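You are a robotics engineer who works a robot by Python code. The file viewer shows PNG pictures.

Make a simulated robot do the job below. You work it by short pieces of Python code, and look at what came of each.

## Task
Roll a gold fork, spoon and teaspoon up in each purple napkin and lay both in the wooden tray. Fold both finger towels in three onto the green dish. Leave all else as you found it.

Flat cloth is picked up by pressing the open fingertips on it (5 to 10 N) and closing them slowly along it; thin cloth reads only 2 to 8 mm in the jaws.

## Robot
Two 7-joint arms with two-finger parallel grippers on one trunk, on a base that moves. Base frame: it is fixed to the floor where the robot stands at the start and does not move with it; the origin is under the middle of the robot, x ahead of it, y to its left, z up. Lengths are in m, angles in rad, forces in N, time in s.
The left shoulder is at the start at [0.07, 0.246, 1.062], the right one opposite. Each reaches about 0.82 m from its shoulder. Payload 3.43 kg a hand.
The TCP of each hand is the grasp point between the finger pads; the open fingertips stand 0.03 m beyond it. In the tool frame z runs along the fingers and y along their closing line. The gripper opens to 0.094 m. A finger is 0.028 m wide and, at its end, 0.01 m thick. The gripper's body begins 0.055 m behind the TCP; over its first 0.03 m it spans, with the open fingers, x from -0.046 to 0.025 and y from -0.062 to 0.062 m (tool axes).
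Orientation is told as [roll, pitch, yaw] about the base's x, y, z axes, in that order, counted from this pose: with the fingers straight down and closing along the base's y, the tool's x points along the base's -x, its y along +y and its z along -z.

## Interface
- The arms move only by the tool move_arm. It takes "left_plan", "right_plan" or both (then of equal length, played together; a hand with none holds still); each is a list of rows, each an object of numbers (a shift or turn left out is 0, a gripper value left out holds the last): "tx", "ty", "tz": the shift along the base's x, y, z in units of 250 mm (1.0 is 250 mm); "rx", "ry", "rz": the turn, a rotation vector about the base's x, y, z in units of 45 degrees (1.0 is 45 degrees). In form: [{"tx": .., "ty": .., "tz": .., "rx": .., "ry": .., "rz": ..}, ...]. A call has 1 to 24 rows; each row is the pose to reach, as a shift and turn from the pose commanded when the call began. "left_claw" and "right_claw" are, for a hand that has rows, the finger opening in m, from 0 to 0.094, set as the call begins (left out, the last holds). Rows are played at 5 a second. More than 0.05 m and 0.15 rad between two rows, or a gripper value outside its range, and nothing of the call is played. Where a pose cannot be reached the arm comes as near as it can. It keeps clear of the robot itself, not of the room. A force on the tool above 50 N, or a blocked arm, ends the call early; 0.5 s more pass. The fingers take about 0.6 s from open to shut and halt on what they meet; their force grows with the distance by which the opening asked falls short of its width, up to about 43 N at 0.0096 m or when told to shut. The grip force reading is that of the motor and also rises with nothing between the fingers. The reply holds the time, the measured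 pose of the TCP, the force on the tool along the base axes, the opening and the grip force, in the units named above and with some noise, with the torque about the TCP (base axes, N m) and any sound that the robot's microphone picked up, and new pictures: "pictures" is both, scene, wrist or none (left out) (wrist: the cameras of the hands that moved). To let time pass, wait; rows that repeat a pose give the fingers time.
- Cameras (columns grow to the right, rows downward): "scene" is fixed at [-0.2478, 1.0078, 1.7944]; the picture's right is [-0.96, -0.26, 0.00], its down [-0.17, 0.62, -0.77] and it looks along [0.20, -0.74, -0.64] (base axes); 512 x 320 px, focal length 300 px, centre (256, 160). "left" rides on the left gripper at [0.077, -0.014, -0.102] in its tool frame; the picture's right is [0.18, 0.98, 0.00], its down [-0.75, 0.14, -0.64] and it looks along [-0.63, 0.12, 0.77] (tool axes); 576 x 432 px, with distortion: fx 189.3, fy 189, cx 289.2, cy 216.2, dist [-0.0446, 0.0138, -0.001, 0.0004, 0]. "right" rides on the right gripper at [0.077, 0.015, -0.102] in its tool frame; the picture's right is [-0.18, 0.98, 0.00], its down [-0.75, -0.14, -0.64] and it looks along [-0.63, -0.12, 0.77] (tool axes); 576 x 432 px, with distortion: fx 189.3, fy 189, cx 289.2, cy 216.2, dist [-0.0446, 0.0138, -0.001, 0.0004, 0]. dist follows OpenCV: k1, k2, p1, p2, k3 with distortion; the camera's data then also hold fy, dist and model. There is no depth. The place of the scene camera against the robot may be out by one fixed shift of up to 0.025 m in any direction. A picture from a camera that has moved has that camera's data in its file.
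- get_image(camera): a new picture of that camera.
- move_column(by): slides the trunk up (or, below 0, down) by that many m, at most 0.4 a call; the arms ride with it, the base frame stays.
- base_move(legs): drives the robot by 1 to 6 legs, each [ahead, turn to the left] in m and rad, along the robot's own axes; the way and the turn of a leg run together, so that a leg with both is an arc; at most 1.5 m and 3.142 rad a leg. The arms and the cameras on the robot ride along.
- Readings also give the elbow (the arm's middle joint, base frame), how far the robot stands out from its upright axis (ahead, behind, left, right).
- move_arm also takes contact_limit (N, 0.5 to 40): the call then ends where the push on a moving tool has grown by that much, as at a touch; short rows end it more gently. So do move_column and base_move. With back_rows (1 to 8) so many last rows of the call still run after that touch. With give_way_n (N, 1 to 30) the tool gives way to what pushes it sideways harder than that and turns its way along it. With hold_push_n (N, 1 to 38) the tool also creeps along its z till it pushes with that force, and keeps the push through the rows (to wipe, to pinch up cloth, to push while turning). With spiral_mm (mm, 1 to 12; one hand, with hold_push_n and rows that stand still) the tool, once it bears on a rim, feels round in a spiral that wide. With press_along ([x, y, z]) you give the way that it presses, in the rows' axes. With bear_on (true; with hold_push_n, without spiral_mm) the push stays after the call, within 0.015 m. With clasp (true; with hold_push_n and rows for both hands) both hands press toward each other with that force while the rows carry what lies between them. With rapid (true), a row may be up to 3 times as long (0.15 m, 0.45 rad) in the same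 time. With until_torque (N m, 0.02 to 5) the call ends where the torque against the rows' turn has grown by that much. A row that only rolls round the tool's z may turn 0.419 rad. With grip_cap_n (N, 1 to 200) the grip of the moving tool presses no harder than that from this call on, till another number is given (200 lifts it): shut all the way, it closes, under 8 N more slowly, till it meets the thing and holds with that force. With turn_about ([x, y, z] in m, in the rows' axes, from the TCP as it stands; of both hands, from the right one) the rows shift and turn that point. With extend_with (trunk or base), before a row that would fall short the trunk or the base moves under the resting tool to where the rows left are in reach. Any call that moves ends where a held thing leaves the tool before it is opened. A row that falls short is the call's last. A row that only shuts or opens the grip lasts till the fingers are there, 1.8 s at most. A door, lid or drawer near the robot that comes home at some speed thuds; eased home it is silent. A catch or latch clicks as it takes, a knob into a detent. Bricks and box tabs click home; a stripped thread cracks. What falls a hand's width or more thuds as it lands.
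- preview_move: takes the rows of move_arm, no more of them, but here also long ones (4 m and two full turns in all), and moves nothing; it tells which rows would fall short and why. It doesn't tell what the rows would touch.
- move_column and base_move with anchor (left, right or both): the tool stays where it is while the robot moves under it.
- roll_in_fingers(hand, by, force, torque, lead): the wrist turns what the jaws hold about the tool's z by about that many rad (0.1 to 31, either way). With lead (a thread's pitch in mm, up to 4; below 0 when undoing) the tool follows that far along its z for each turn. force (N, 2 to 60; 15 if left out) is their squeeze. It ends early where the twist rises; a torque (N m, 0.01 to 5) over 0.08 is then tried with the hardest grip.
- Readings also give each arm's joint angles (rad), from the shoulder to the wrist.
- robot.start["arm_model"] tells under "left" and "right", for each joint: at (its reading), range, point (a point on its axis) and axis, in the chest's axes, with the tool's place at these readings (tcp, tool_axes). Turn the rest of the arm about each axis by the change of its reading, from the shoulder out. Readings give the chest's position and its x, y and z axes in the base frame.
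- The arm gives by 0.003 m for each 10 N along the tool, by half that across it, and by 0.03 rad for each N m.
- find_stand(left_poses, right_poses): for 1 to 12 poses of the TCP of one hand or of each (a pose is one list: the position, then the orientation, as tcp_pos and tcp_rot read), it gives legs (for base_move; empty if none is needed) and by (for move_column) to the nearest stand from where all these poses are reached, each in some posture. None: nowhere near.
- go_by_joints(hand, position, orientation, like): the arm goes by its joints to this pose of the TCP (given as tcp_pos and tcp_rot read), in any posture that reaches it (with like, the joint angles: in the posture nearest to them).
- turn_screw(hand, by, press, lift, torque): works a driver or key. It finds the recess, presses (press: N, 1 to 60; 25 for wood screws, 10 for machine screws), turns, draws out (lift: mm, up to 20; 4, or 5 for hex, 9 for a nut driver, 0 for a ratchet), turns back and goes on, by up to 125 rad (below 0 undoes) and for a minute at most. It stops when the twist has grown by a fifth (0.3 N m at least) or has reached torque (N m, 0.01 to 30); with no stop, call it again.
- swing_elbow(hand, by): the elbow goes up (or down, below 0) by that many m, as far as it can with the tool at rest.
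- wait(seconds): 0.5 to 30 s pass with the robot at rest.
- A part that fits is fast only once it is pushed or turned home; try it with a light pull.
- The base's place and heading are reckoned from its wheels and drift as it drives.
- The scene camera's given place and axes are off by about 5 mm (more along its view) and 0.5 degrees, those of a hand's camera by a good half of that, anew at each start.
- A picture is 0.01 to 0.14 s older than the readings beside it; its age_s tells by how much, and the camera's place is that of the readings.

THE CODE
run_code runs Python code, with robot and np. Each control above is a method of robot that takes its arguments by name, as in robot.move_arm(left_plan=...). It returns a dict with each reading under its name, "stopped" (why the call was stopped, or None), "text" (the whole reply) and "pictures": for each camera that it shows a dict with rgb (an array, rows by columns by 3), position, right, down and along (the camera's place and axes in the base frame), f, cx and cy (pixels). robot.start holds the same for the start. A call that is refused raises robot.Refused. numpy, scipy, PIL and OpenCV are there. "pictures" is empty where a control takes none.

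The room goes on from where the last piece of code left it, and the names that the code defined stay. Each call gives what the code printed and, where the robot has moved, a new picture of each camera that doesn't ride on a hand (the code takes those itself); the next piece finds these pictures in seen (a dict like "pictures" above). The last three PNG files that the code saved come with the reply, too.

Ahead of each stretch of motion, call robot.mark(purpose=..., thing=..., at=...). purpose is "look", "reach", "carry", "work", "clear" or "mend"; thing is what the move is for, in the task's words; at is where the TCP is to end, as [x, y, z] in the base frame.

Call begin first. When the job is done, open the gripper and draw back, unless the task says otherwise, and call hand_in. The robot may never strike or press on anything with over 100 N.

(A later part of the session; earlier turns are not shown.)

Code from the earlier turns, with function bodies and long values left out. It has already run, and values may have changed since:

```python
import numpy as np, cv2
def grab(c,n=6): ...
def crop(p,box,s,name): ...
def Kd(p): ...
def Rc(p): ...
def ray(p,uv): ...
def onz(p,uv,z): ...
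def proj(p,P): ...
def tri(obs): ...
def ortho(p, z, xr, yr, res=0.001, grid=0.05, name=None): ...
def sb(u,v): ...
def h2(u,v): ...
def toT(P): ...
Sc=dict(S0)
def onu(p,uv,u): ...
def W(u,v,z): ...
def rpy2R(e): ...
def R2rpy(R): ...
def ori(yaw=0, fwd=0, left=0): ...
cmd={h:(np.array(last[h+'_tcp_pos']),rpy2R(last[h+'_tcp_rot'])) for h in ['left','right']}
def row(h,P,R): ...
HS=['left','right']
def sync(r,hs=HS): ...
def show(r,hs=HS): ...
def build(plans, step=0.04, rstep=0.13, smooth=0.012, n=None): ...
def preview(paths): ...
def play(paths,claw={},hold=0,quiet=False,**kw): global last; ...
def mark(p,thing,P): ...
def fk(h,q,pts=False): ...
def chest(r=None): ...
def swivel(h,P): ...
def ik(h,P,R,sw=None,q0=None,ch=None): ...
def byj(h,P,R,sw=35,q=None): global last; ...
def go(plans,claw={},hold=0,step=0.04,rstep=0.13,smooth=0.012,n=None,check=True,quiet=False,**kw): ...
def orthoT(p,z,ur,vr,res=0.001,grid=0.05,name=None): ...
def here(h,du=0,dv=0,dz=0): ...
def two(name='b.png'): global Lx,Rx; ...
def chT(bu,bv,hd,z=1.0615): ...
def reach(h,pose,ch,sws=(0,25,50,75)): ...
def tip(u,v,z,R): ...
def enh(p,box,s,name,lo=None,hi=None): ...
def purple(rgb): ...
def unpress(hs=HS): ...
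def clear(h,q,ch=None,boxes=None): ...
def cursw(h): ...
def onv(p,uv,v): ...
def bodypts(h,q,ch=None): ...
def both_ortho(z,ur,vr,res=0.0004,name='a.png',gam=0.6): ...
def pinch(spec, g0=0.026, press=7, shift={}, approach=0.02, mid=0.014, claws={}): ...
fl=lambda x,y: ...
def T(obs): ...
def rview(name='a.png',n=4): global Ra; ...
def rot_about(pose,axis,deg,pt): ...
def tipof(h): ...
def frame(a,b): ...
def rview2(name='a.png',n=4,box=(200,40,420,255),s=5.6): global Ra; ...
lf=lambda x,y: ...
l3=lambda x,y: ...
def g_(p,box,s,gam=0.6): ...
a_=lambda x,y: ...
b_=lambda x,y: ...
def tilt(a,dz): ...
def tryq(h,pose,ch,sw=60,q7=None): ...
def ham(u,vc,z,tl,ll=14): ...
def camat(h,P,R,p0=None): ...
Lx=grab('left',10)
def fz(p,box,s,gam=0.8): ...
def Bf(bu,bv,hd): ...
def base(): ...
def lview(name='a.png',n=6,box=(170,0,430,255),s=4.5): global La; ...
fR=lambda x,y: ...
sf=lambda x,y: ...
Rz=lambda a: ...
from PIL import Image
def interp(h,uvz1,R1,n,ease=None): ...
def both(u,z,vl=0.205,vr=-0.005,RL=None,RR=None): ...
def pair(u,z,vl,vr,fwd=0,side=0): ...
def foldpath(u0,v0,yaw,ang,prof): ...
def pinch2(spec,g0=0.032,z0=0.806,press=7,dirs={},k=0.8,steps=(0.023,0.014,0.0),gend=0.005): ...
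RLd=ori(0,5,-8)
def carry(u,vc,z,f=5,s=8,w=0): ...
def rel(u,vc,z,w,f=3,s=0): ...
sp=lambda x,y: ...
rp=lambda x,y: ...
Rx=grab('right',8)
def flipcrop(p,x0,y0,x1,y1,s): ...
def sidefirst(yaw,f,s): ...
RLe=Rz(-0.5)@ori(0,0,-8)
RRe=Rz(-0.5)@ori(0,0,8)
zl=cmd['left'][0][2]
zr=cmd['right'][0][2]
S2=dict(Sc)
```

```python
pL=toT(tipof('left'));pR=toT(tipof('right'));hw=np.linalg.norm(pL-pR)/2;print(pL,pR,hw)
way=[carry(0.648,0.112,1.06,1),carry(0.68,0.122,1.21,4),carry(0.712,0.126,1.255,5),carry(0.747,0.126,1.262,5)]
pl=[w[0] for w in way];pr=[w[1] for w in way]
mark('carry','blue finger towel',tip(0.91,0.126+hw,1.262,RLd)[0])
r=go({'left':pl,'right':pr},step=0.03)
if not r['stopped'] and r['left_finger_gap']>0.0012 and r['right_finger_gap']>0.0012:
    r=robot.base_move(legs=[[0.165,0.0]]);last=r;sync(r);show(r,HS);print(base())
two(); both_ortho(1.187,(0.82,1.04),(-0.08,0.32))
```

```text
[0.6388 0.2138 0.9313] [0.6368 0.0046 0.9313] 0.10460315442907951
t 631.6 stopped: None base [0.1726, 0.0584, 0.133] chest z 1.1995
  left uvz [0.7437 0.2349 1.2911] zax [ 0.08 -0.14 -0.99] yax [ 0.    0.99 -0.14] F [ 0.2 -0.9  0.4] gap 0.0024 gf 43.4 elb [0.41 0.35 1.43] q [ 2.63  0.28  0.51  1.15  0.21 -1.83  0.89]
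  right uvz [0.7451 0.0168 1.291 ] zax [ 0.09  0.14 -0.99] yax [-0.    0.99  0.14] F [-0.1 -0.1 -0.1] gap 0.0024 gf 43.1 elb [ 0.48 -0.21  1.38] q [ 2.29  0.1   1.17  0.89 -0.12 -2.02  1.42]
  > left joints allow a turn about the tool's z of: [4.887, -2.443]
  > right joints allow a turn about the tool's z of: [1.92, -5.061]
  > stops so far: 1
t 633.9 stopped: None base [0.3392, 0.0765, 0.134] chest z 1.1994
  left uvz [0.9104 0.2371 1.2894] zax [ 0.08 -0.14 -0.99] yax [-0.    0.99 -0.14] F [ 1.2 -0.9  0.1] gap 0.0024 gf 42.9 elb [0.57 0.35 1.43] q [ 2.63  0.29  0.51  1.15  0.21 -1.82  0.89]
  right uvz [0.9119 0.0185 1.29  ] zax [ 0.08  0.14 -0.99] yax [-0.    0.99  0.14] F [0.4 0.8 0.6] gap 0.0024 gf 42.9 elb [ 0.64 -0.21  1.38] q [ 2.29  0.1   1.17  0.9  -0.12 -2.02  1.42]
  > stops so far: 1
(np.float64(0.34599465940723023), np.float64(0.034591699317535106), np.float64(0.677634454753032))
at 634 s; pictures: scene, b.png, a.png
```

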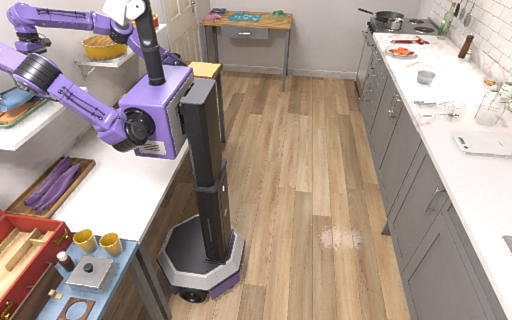

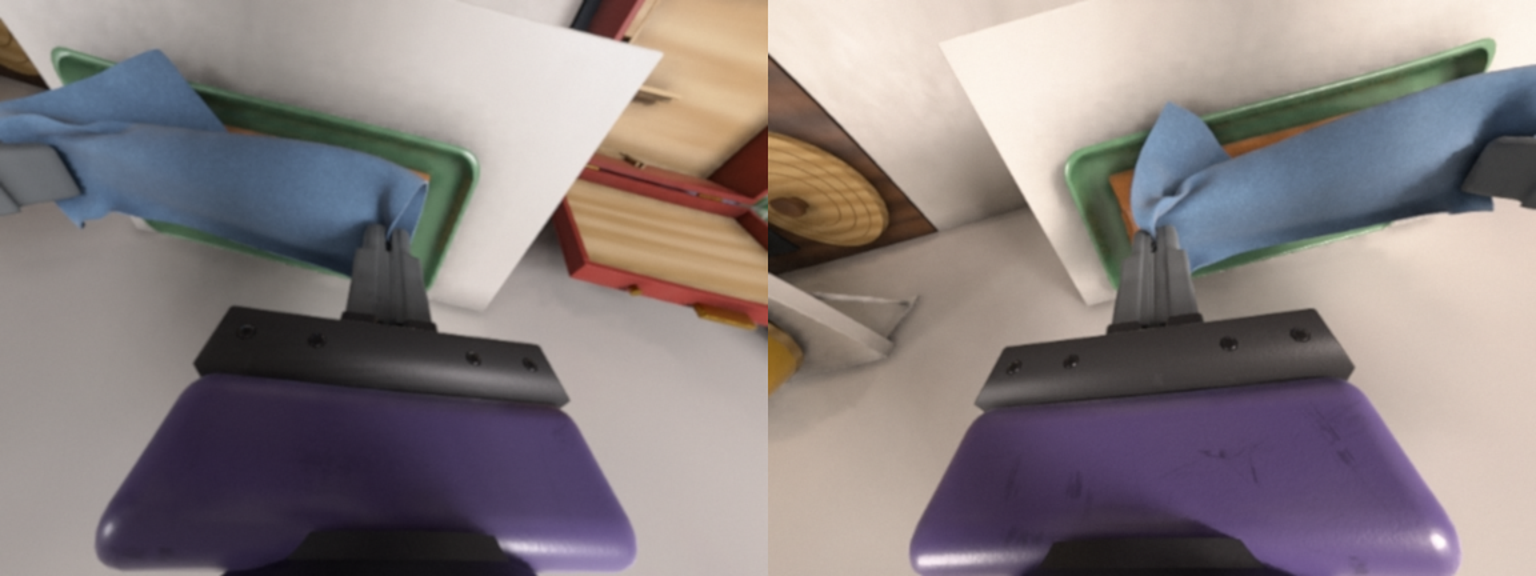

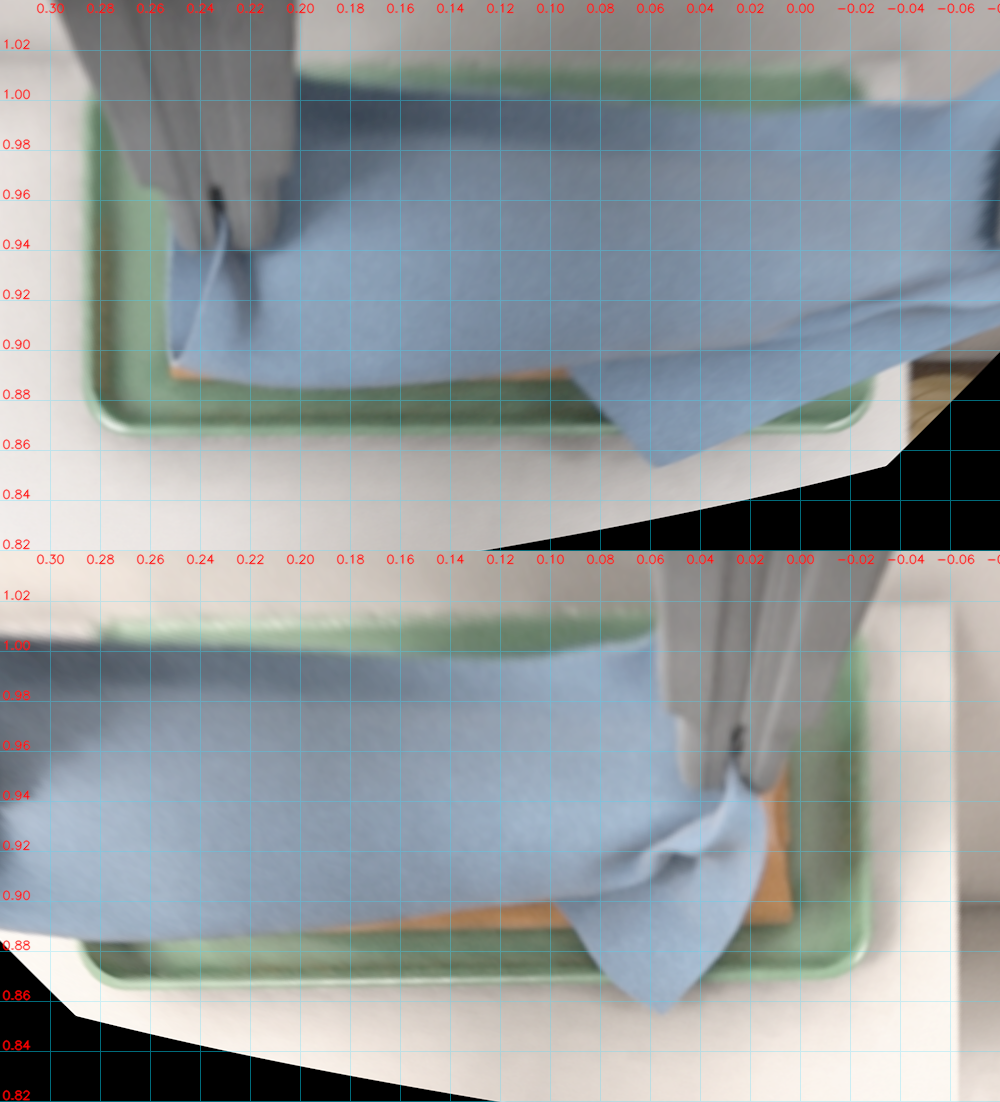

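```python
mark('mend','blue finger towel',W(0.59,0.02,1.04))
r=robot.base_move(legs=[[-0.166,0.0]]);last=r;sync(r);print(base())
way=[carry(0.69,0.12,1.24,4),carry(0.63,0.11,1.14,2),carry(0.57,0.10,1.02,0)]
r=go({'left':[w[0] for w in way],'right':[w[1] for w in way]},step=0.03,hold=2)
two()
S2=dict(Sc);S2['rgb']=grab('scene',8)['rgb'];crop(S2,(90,110,175,200),11,'s.png')
```

```text
(np.float64(0.17602766907641262), np.float64(0.03541157606666169), np.float64(0.677634454753032))
t 638.6 stopped: None base [0.1704, 0.0566, 0.134] chest z 1.1992
  left uvz [0.5744 0.2084 1.0476] zax [-0.   -0.13 -0.99] yax [-0.01  0.99 -0.13] F [ 0.3 -0.   0.7] gap 0.0024 gf 43.6 elb [0.36 0.39 1.44] q [ 2.79  0.43  0.34  2.21 -0.32 -0.89  0.84]
  right uvz [ 0.5739 -0.0087  1.0472] zax [ 0.    0.14 -0.99] yax [0.   0.99 0.14] F [-0.4  0.2  1. ] gap 0.0024 gf 43.1 elb [ 0.47 -0.33  1.35] q [ 2.25  0.51  1.02  2.06 -0.73 -1.22  1.62]
  > left joints allow a turn about the tool's z of: [4.538, -3.142]
  > right joints allow a turn about the tool's z of: [2.618, -5.585]
  > stops so far: 1
at 640 s; pictures: scene, b.png, s.png
```

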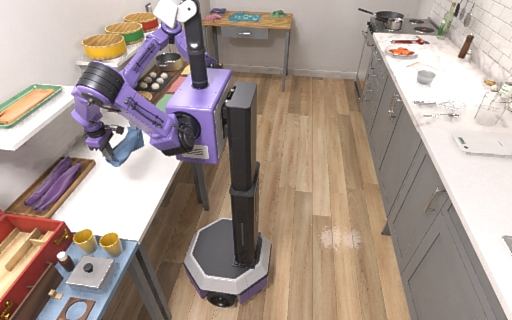

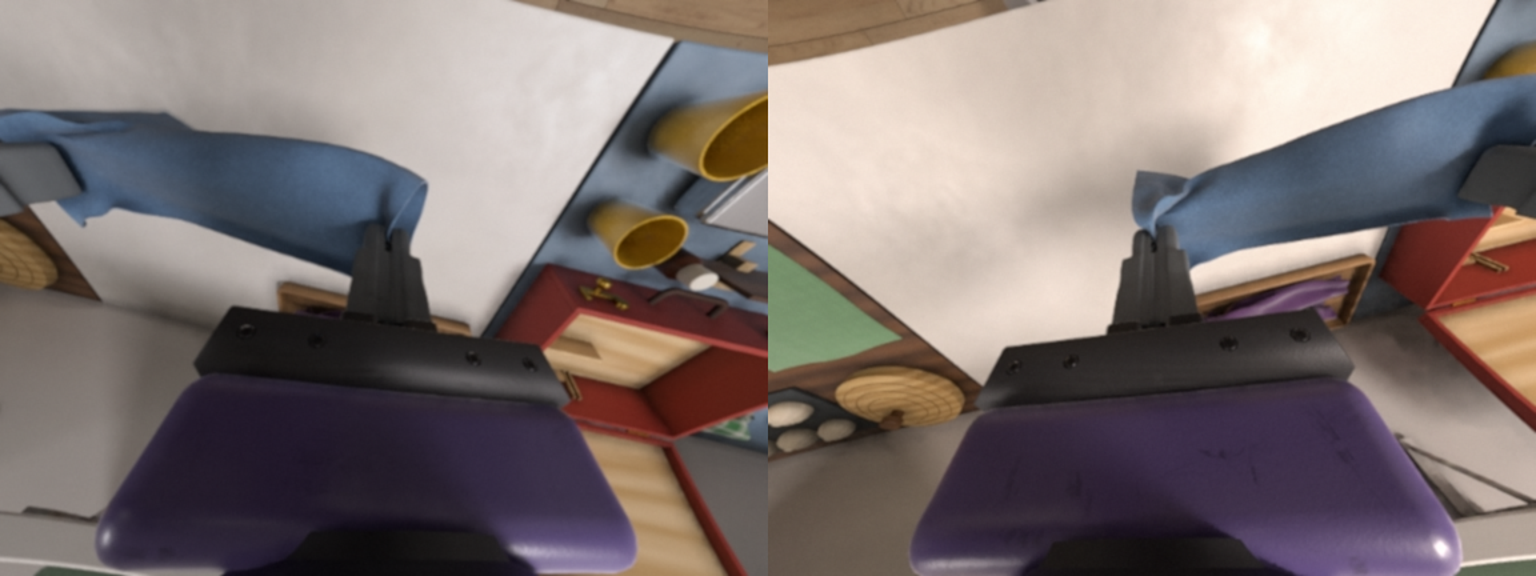

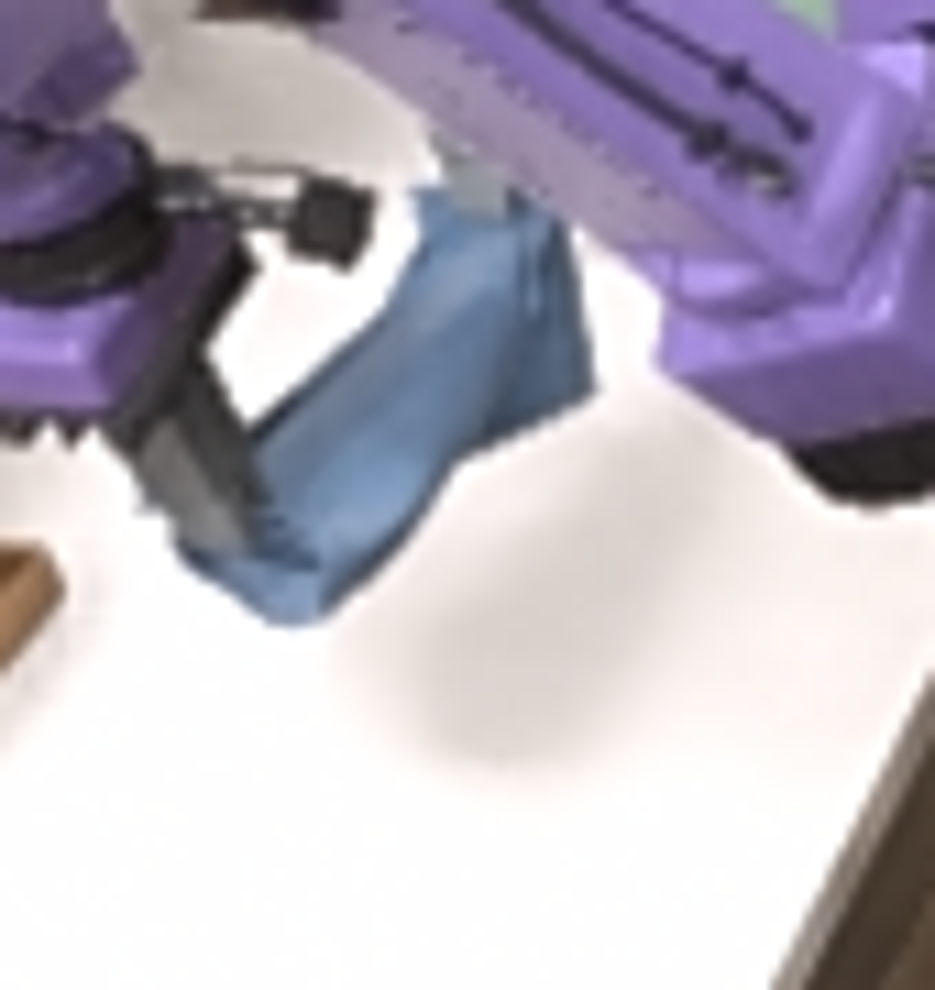

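```python
print(T([(Lx,(165/1.3333-.5,113/1.3333-.5)),(Rx,((1137-768)/1.3333-.5,170/1.3333-.5))]))
print(T([(S2,(90+595/11-.5,110+395/11-.5)),(Rx,((1137-768)/1.3333-.5,170/1.3333-.5))]))
print(toT(tipof('right')))
Lx=grab('left',12);Rx=grab('right',12)
Image.fromarray(np.hstack([g_(Lx,(0,60,170,190),5,0.7),g_(Rx,(260,100,360,200),7,0.7)[:650]])).save('a.png')
```

```text
(array([ 0.5496, -0.0016,  0.9271]), array([0.0006, 0.0006]))
(array([ 0.5474, -0.0027,  0.9291]), array([0.0025, 0.0025]))
[ 0.57   -0.0046  1.02  ]
at 640 s; pictures: a.png
```

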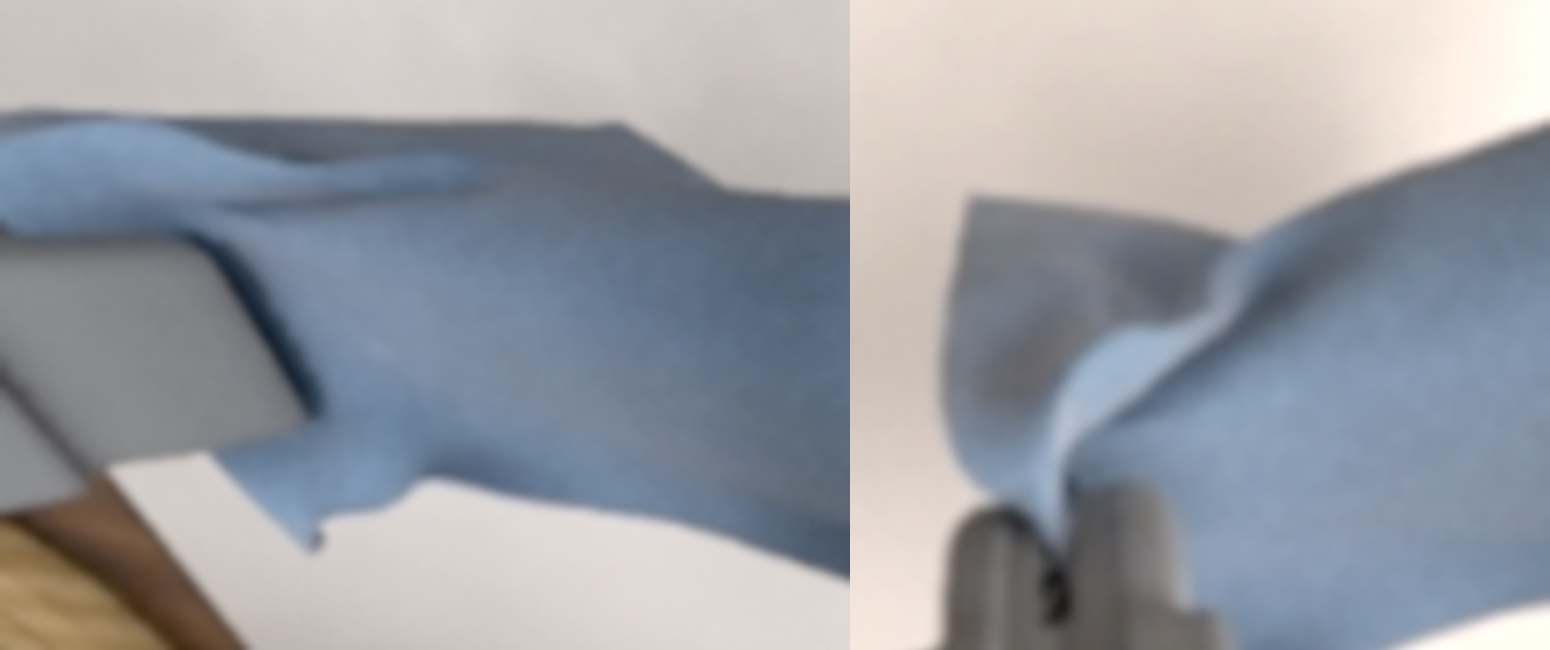

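```python
way=[carry(0.66,0.10,0.95,0),carry(0.690,0.10,0.905,0),carry(0.682,0.10,0.890,0),carry(0.655,0.10,0.877,0),carry(0.632,0.10,0.855,0),carry(0.621,0.10,0.83,0),carry(0.622,0.10,0.811,0)]
mark('mend','blue finger towel',way[-1][1][0])
r=go({'left':[w[0] for w in way],'right':[w[1] for w in way]},step=0.016,smooth=0.004,hold=1)
two(); both_ortho(0.805,(0.52,0.74),(-0.08,0.30))
S2=dict(Sc);S2['rgb']=grab('scene',8)['rgb'];crop(S2,(90,140,160,205),14,'s.png')
```

```text
t 644.0 stopped: None base [0.1704, 0.0566, 0.134] chest z 1.1993
  left uvz [0.6259 0.2088 0.8392] zax [-0.   -0.14 -0.99] yax [-0.01  0.99 -0.14] F [ 0.8 -1.1  1.1] gap 0.0024 gf 42.8 elb [0.5  0.34 1.32] q [ 2.11  0.24  0.29  1.86 -0.6  -0.43  0.73]
  right uvz [ 0.6259 -0.009   0.8387] zax [-0.    0.14 -0.99] yax [0.   0.99 0.14] F [-0.3  0.   1.3] gap 0.0024 gf 43.2 elb [ 0.53 -0.28  1.24] q [ 1.78  0.31  0.83  1.72 -1.16 -0.87  1.49]
  > left joints allow a turn about the tool's z of: [4.363, -3.491]
  > right joints allow a turn about the tool's z of: [2.618, -4.538]
  > stops so far: 1
at 644 s; pictures: scene, b.png, a.png, s.png
```

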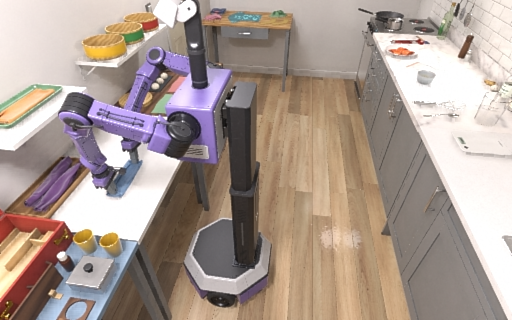

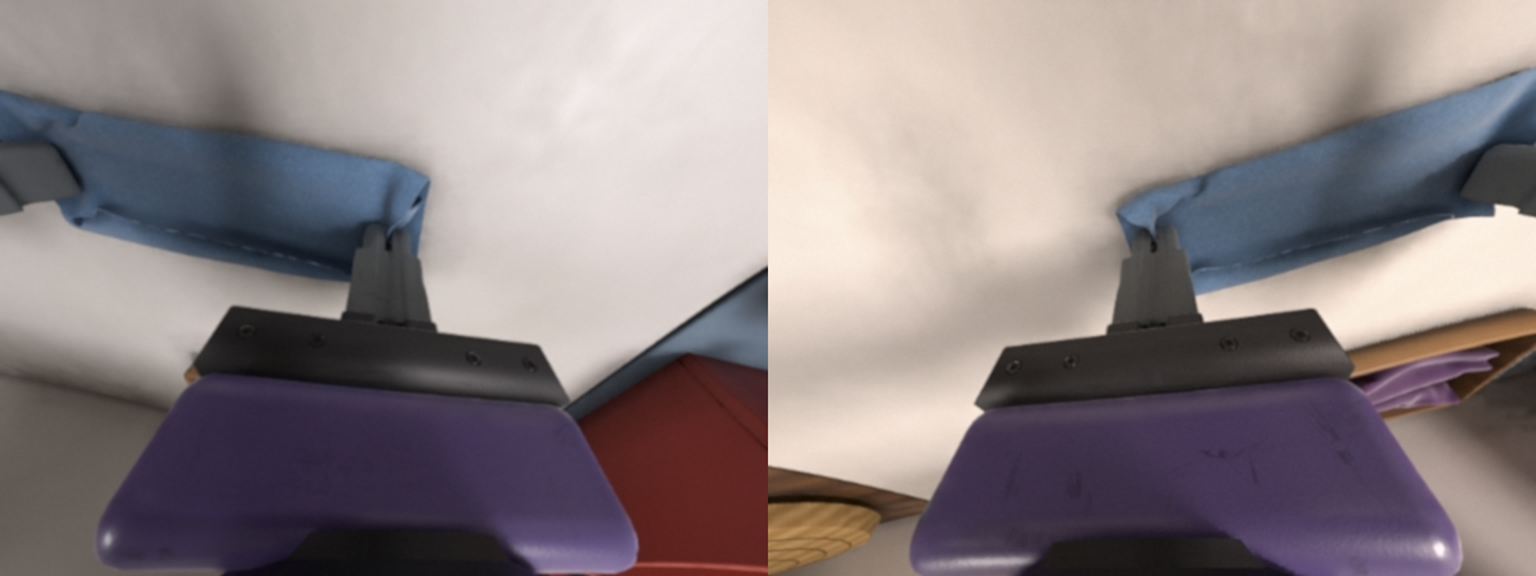

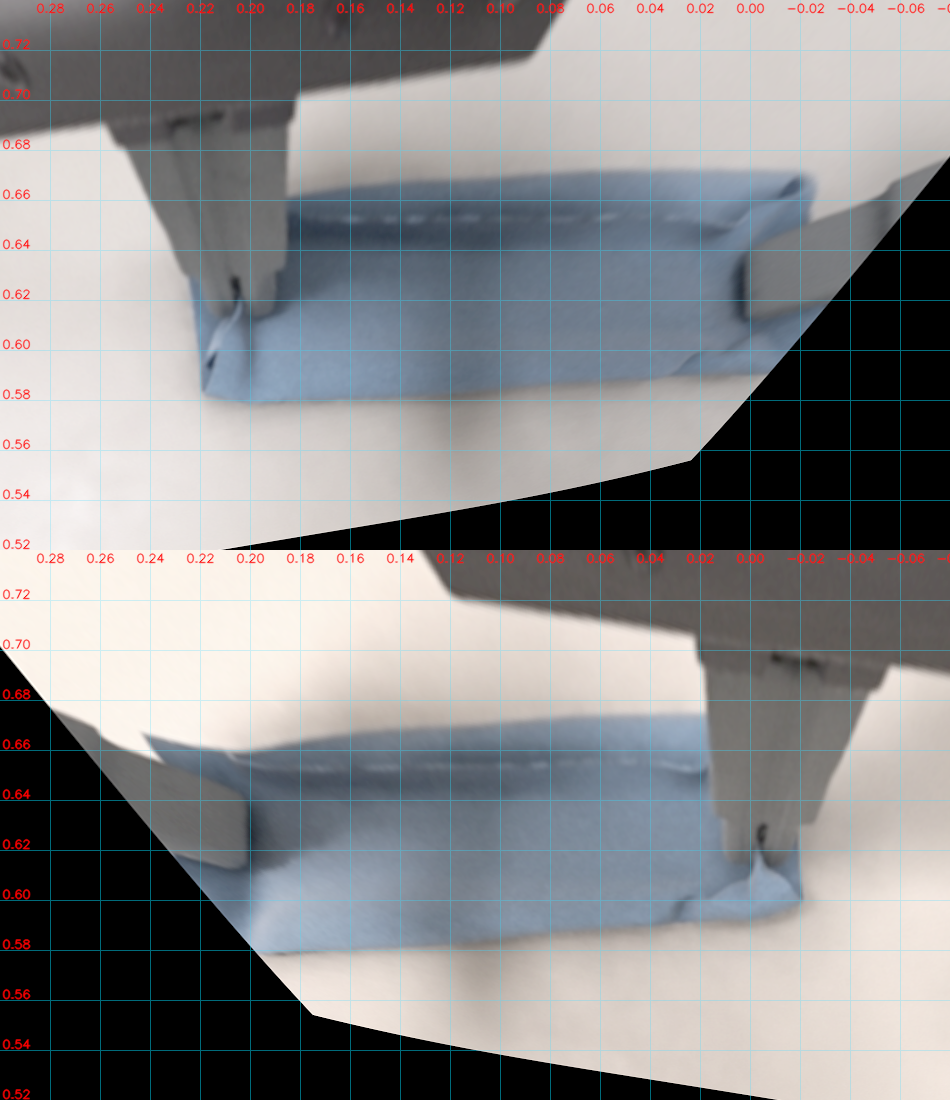

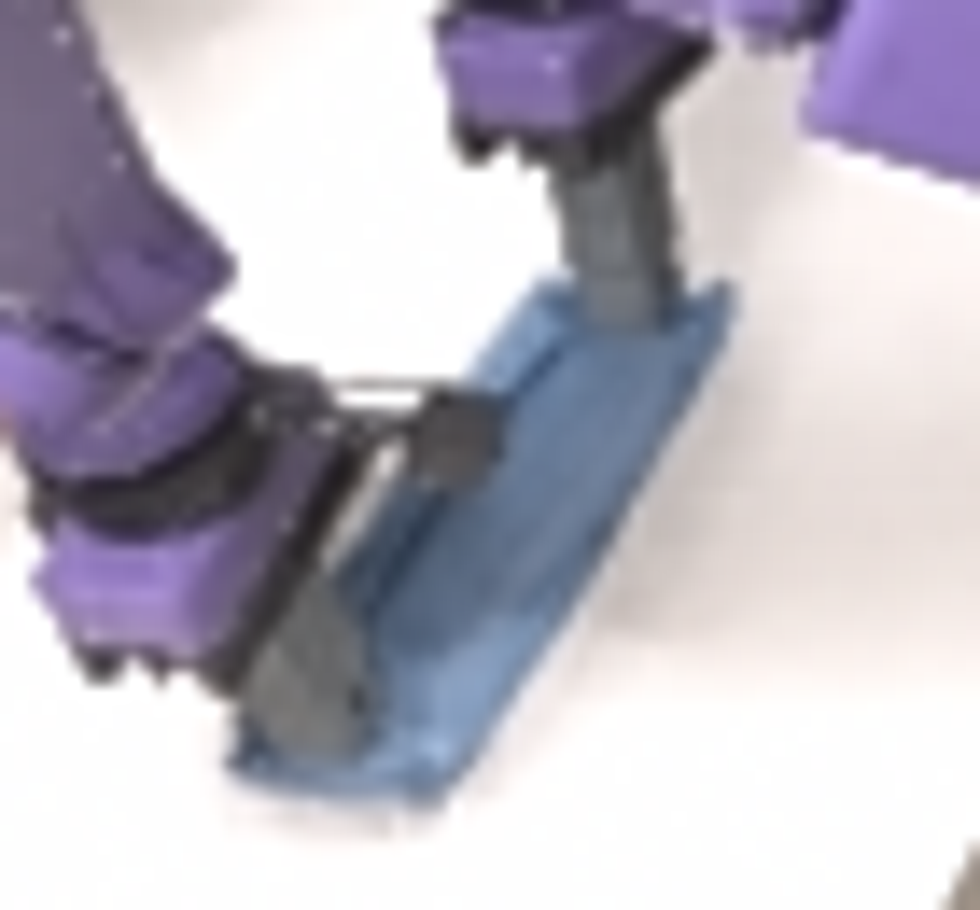

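```python
RRe=Rz(3)@ori(0,0,8)
mark('mend','blue finger towel',tip(0.633,-0.013,0.805,RRe)[0])
r=play({'right':[cmd['right']]},claw={'right':0.036},hold=1,quiet=True)
r=go({'right':[tip(0.628,-0.018,0.811,RRe),tip(0.631,-0.026,0.815,RRe),tip(0.633,-0.014,0.826,RRe)]},step=0.008,smooth=0.002,hold=1)
two(); both_ortho(0.804,(0.56,0.70),(-0.07,0.08),res=0.0002)
Image.fromarray(g_(Rx,(210,110,380,250),7,0.7)).save('b.png')
```

```text
t 646.4 stopped: None base [0.1704, 0.0566, 0.135] chest z 1.1993
  right uvz [ 0.6375 -0.0181  0.8533] zax [-0.01  0.14 -0.99] yax [-0.05  0.99  0.14] F [ 0.2 -1.5  0. ] gap 0.0364 gf 0.0 elb [ 0.52 -0.29  1.24] q [ 1.8   0.35  0.84  1.71 -1.09 -0.91  1.38]
  > right joints allow a turn about the tool's z of: [2.793, -4.538]
  > stops so far: 1
at 646 s; pictures: scene, a.png, b.png
```

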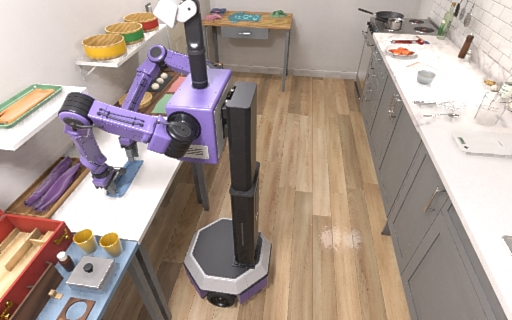

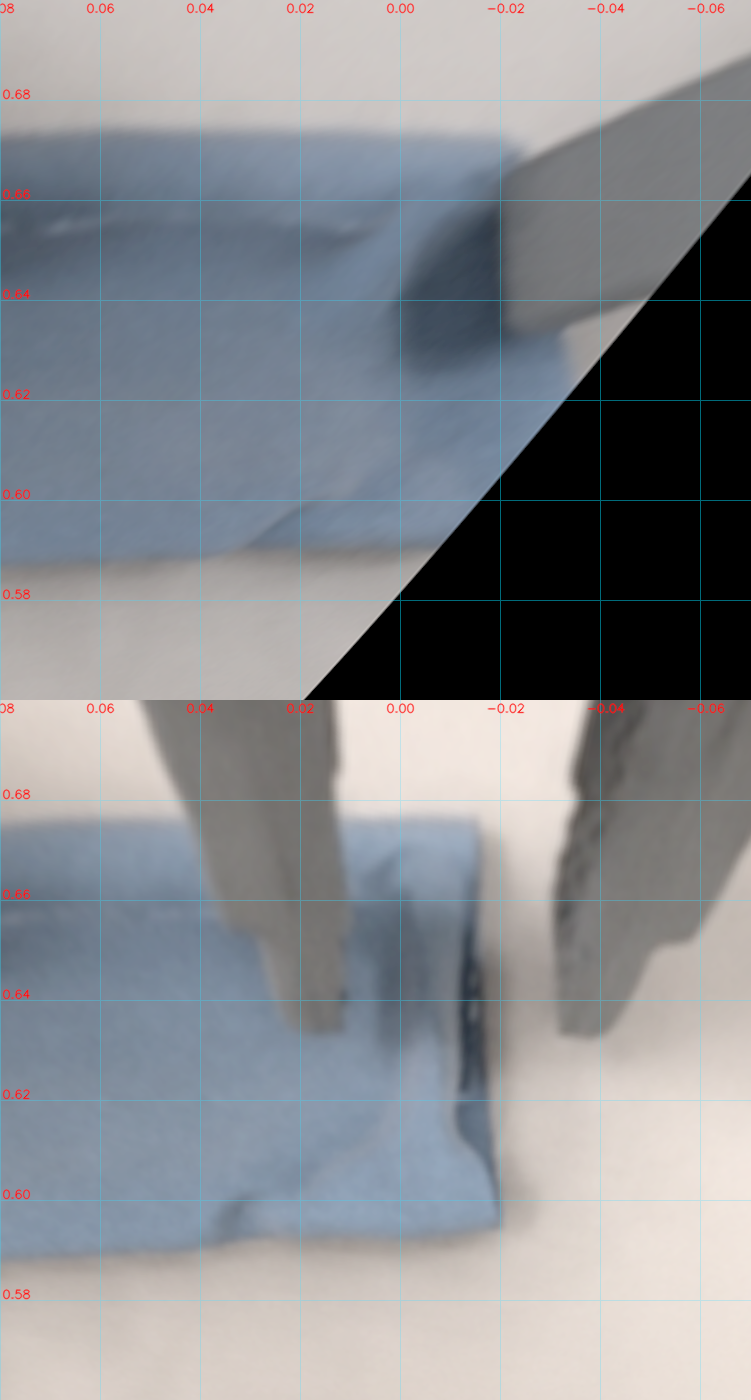

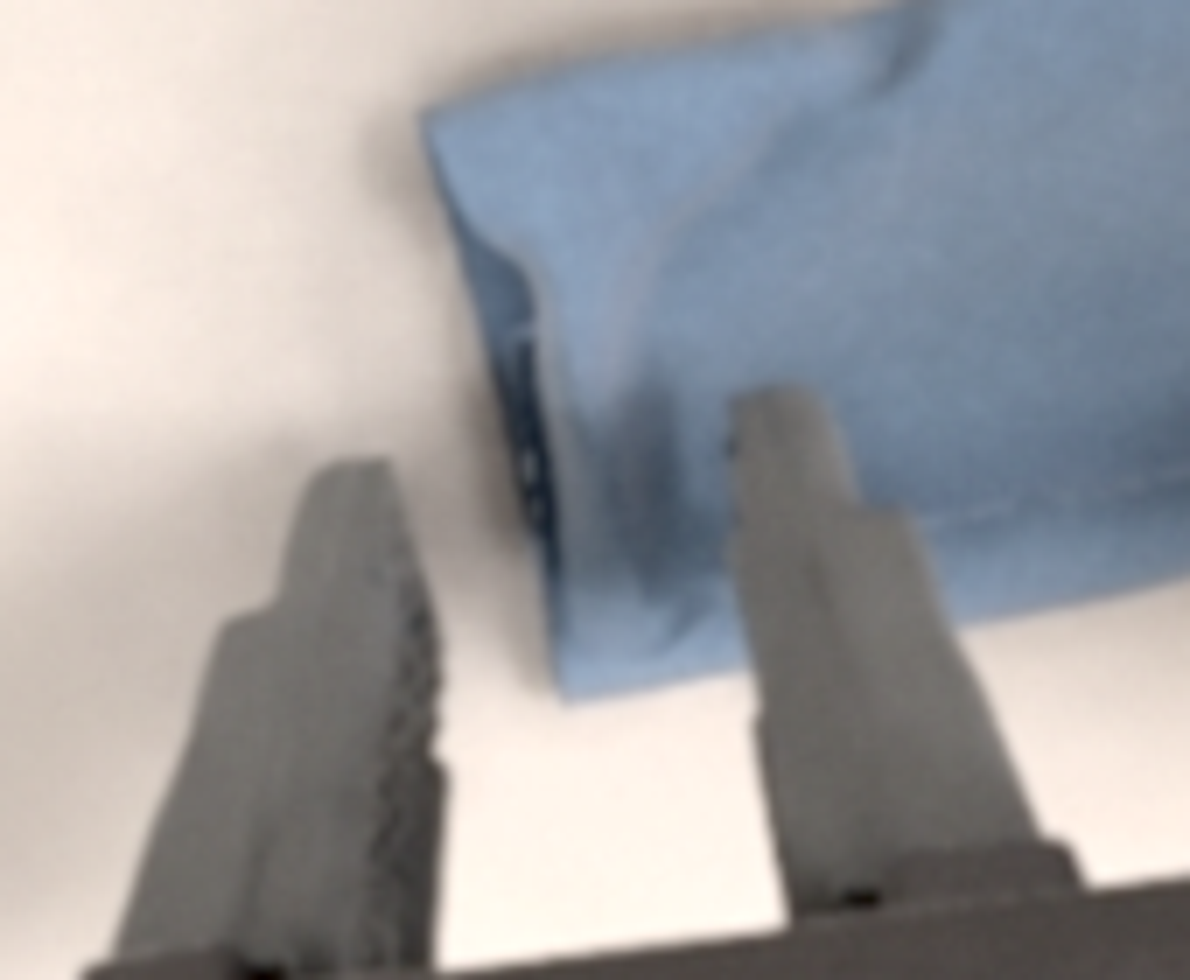

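```python
RRe=Rz(3)@ori(0,0,4)
go({'right':[tip(0.636,-0.007,0.815,RRe),tip(0.637,-0.006,0.8035,RRe)]},step=0.012,smooth=0.002,quiet=True)
r=play({'right':[cmd['right']]},hold=2,hold_push_n=7)
A=[g_(grab('right',3),(230,130,350,230),5,0.7)]
for s_,d in ((0.026,0.003),(0.016,0.003)):
    r=play({'right':[here('right',0,d)]},claw={'right':s_},hold_push_n=7)
    A.append(g_(grab('right',3),(230,130,350,230),5,0.7))
Image.fromarray(np.hstack(A)).save('a.png')
```

```text
t 648.4 stopped: None base [0.1704, 0.0566, 0.134] chest z 1.2006
  right uvz [ 0.6411 -0.0082  0.8317] zax [-0.01  0.07 -1.  ] yax [-0.05  1.    0.07] F [-0.9 -1.7  8. ] gap 0.0364 gf 0.1 elb [ 0.53 -0.26  1.23] q [ 1.74  0.25  0.83  1.62 -1.1  -0.96  1.43]
  > right joints allow a turn about the tool's z of: [2.443, -4.538]
  > stops so far: 1
t 649.4 stopped: None base [0.1704, 0.0566, 0.134] chest z 1.2005
  right uvz [ 0.6409 -0.0053  0.8313] zax [-0.    0.07 -1.  ] yax [-0.05  1.    0.07] F [ 0.2 -3.2  5.9] gap 0.0262 gf 0.0 elb [ 0.53 -0.26  1.23] q [ 1.74  0.24  0.83  1.61 -1.1  -0.95  1.44]
  > right joints allow a turn about the tool's z of: [2.443, -4.538]
  > stops so far: 1
t 650.2 stopped: None base [0.1704, 0.0566, 0.135] chest z 1.2005
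  right uvz [ 0.6409 -0.0024  0.8316] zax [ 0.    0.07 -1.  ] yax [-0.05  1.    0.07] F [ 0.3 -2.7  5.7] gap 0.0161 gf 0.1 elb [ 0.53 -0.25  1.23] q [ 1.74  0.23  0.83  1.61 -1.1  -0.95  1.44]
  > right joints allow a turn about the tool's z of: [2.443, -4.538]
  > stops so far: 1
at 650 s; pictures: scene, a.png
```

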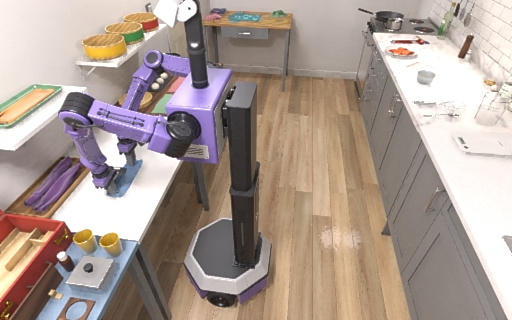

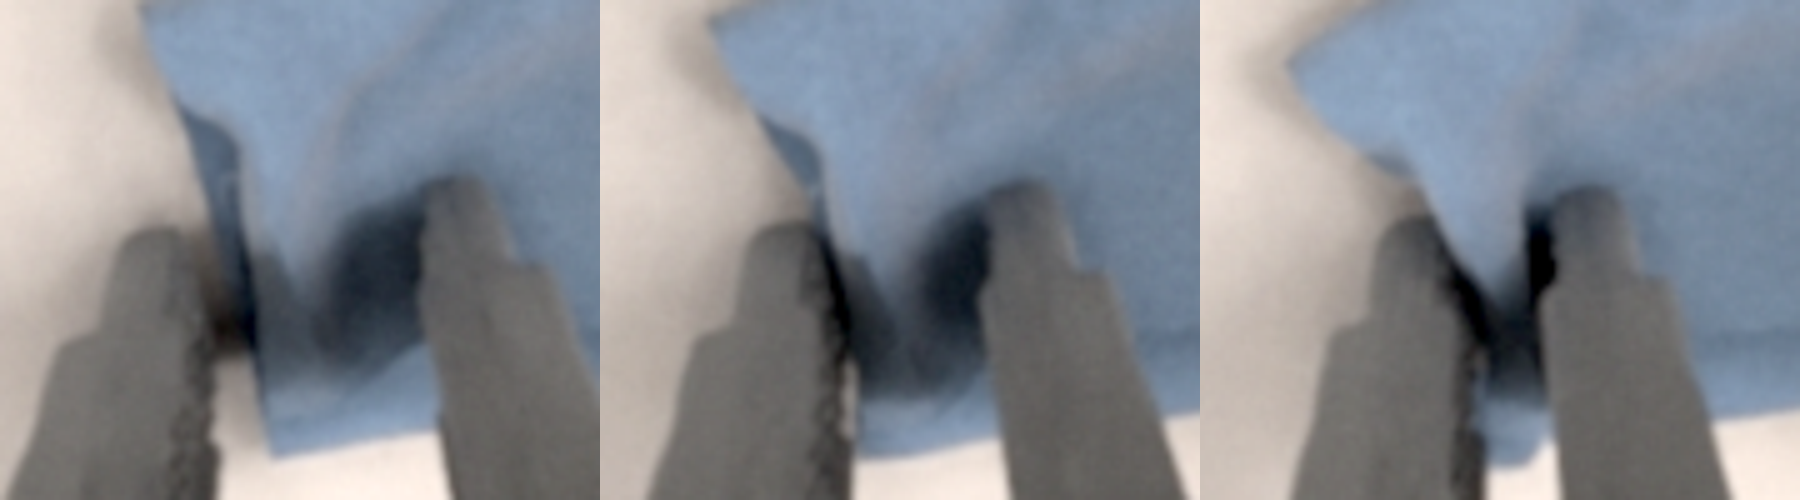

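```python
r=play({'right':[here('right',0,0.002)]},claw={'right':0.0},hold=1,hold_push_n=6)
unpress(['right'])
A=[g_(grab('right',3),(230,130,350,230),5,0.7)]
pL=toT(tipof('left'));pR=toT(tipof('right'));print(pL,pR,np.linalg.norm(pL-pR))
Image.fromarray(np.hstack(A)).save('a.png')
two()
```

```text
t 650.8 stopped: None base [0.1704, 0.0566, 0.134] chest z 1.2005
  right uvz [ 0.6411 -0.0004  0.8319] zax [-0.01  0.07 -1.  ] yax [-0.05  1.    0.07] F [-0.  -2.5  6.5] gap 0.0084 gf 8.7 elb [ 0.53 -0.25  1.23] q [ 1.74  0.22  0.84  1.6  -1.09 -0.96  1.44]
  > right joints allow a turn about the tool's z of: [2.443, -4.538]
  > stops so far: 1
[0.622  0.2046 0.811 ] [0.6409 0.0017 0.7994] 0.20415981879344997
at 651 s; pictures: scene, a.png, b.png
```

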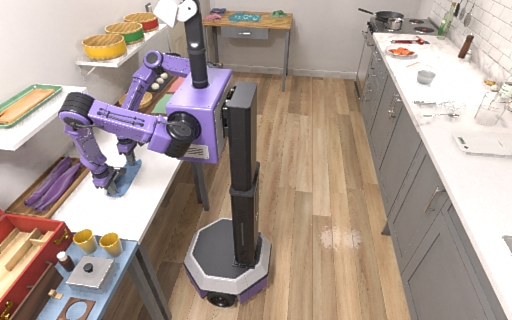

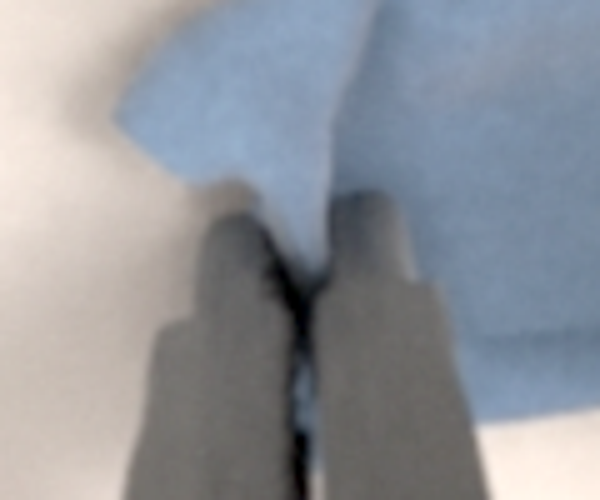

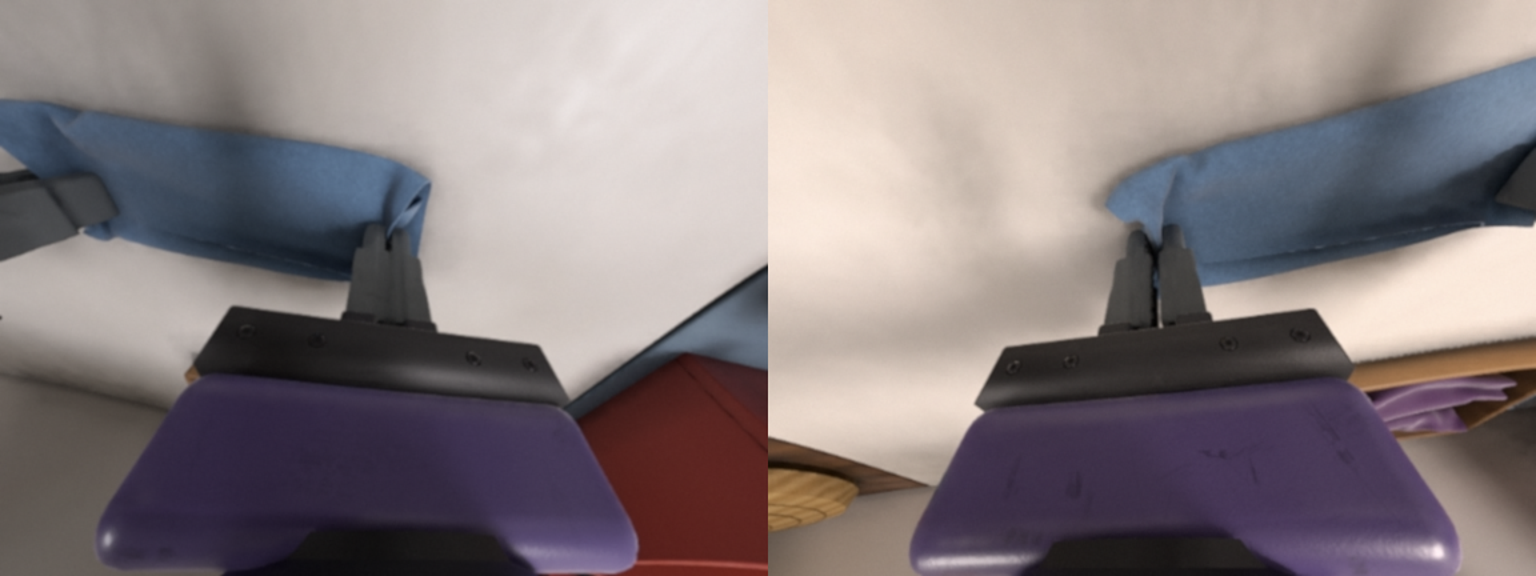

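```python
def carry2(u,vc,z,f=5,s=8,w=0): return tip(u,vc+hw+w,z,ori(0,f,-s)),tip(u+0.008,vc-hw-w,z,ori(0,f,s-3))
hw=0.102
mark('carry','blue finger towel',carry2(0.635,0.105,0.93,0)[0][0])
r=go({'left':[here('left',0,0,0.001)],'right':[here('right',0,0,0.008)]},claw={'right':0.0},step=0.004,smooth=0,hold=1,grip_cap_n=200)
way=[carry2(0.628,0.103,0.84,0),carry2(0.635,0.105,0.93,0)]
r=go({'left':[w[0] for w in way],'right':[w[1] for w in way]},step=0.015,smooth=0.004,hold=2)
two(); Image.fromarray(np.vstack([g_(Lx,(0,50,330,240),4,0.8),g_(Rx,(246,50,576,240),4,0.8)])).save('a.png')
S2=dict(Sc);S2['rgb']=grab('scene',8)['rgb'];crop(S2,(85,125,165,200),12,'s.png')
```

```text
t 651.6 stopped: None base [0.1704, 0.0566, 0.135] chest z 1.2004
  left uvz [0.6259 0.2091 0.8402] zax [-0.   -0.13 -0.99] yax [-0.01  0.99 -0.13] F [1.2 0.3 1.1] gap 0.0024 gf 43.2 elb [0.5  0.34 1.32] q [ 2.11  0.23  0.29  1.86 -0.6  -0.43  0.73]
  right uvz [0.6412 0.0002 0.8376] zax [-0.01  0.07 -1.  ] yax [-0.05  1.    0.07] F [ 0.1 -0.8  1.2] gap 0.008 gf 6.8 elb [ 0.53 -0.25  1.23] q [ 1.76  0.23  0.84  1.61 -1.08 -0.96  1.44]
  > left joints allow a turn about the tool's z of: [4.363, -3.491]
  > right joints allow a turn about the tool's z of: [2.443, -4.538]
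  > stops so far: 1
t 654.0 stopped: None base [0.1704, 0.0566, 0.135] chest z 1.199
  left uvz [0.6388 0.2108 0.9581] zax [-0.   -0.13 -0.99] yax [-0.01  0.99 -0.13] F [0.2 0.7 0.3] gap 0.0024 gf 42.4 elb [0.45 0.37 1.39] q [ 2.42  0.34  0.34  1.94 -0.41 -0.73  0.74]
  right uvz [0.6426 0.0009 0.9603] zax [-0.    0.08 -1.  ] yax [-0.01  1.    0.08] F [ 0.1 -0.3 -0.1] gap 0.008 gf 7.0 elb [ 0.51 -0.28  1.31] q [ 2.02  0.33  0.93  1.76 -0.84 -1.14  1.48]
  > left joints allow a turn about the tool's z of: [4.363, -3.142]
  > right joints allow a turn about the tool's z of: [2.443, -4.887]
  > stops so far: 1
at 654 s; pictures: scene, b.png, a.png, s.png
```

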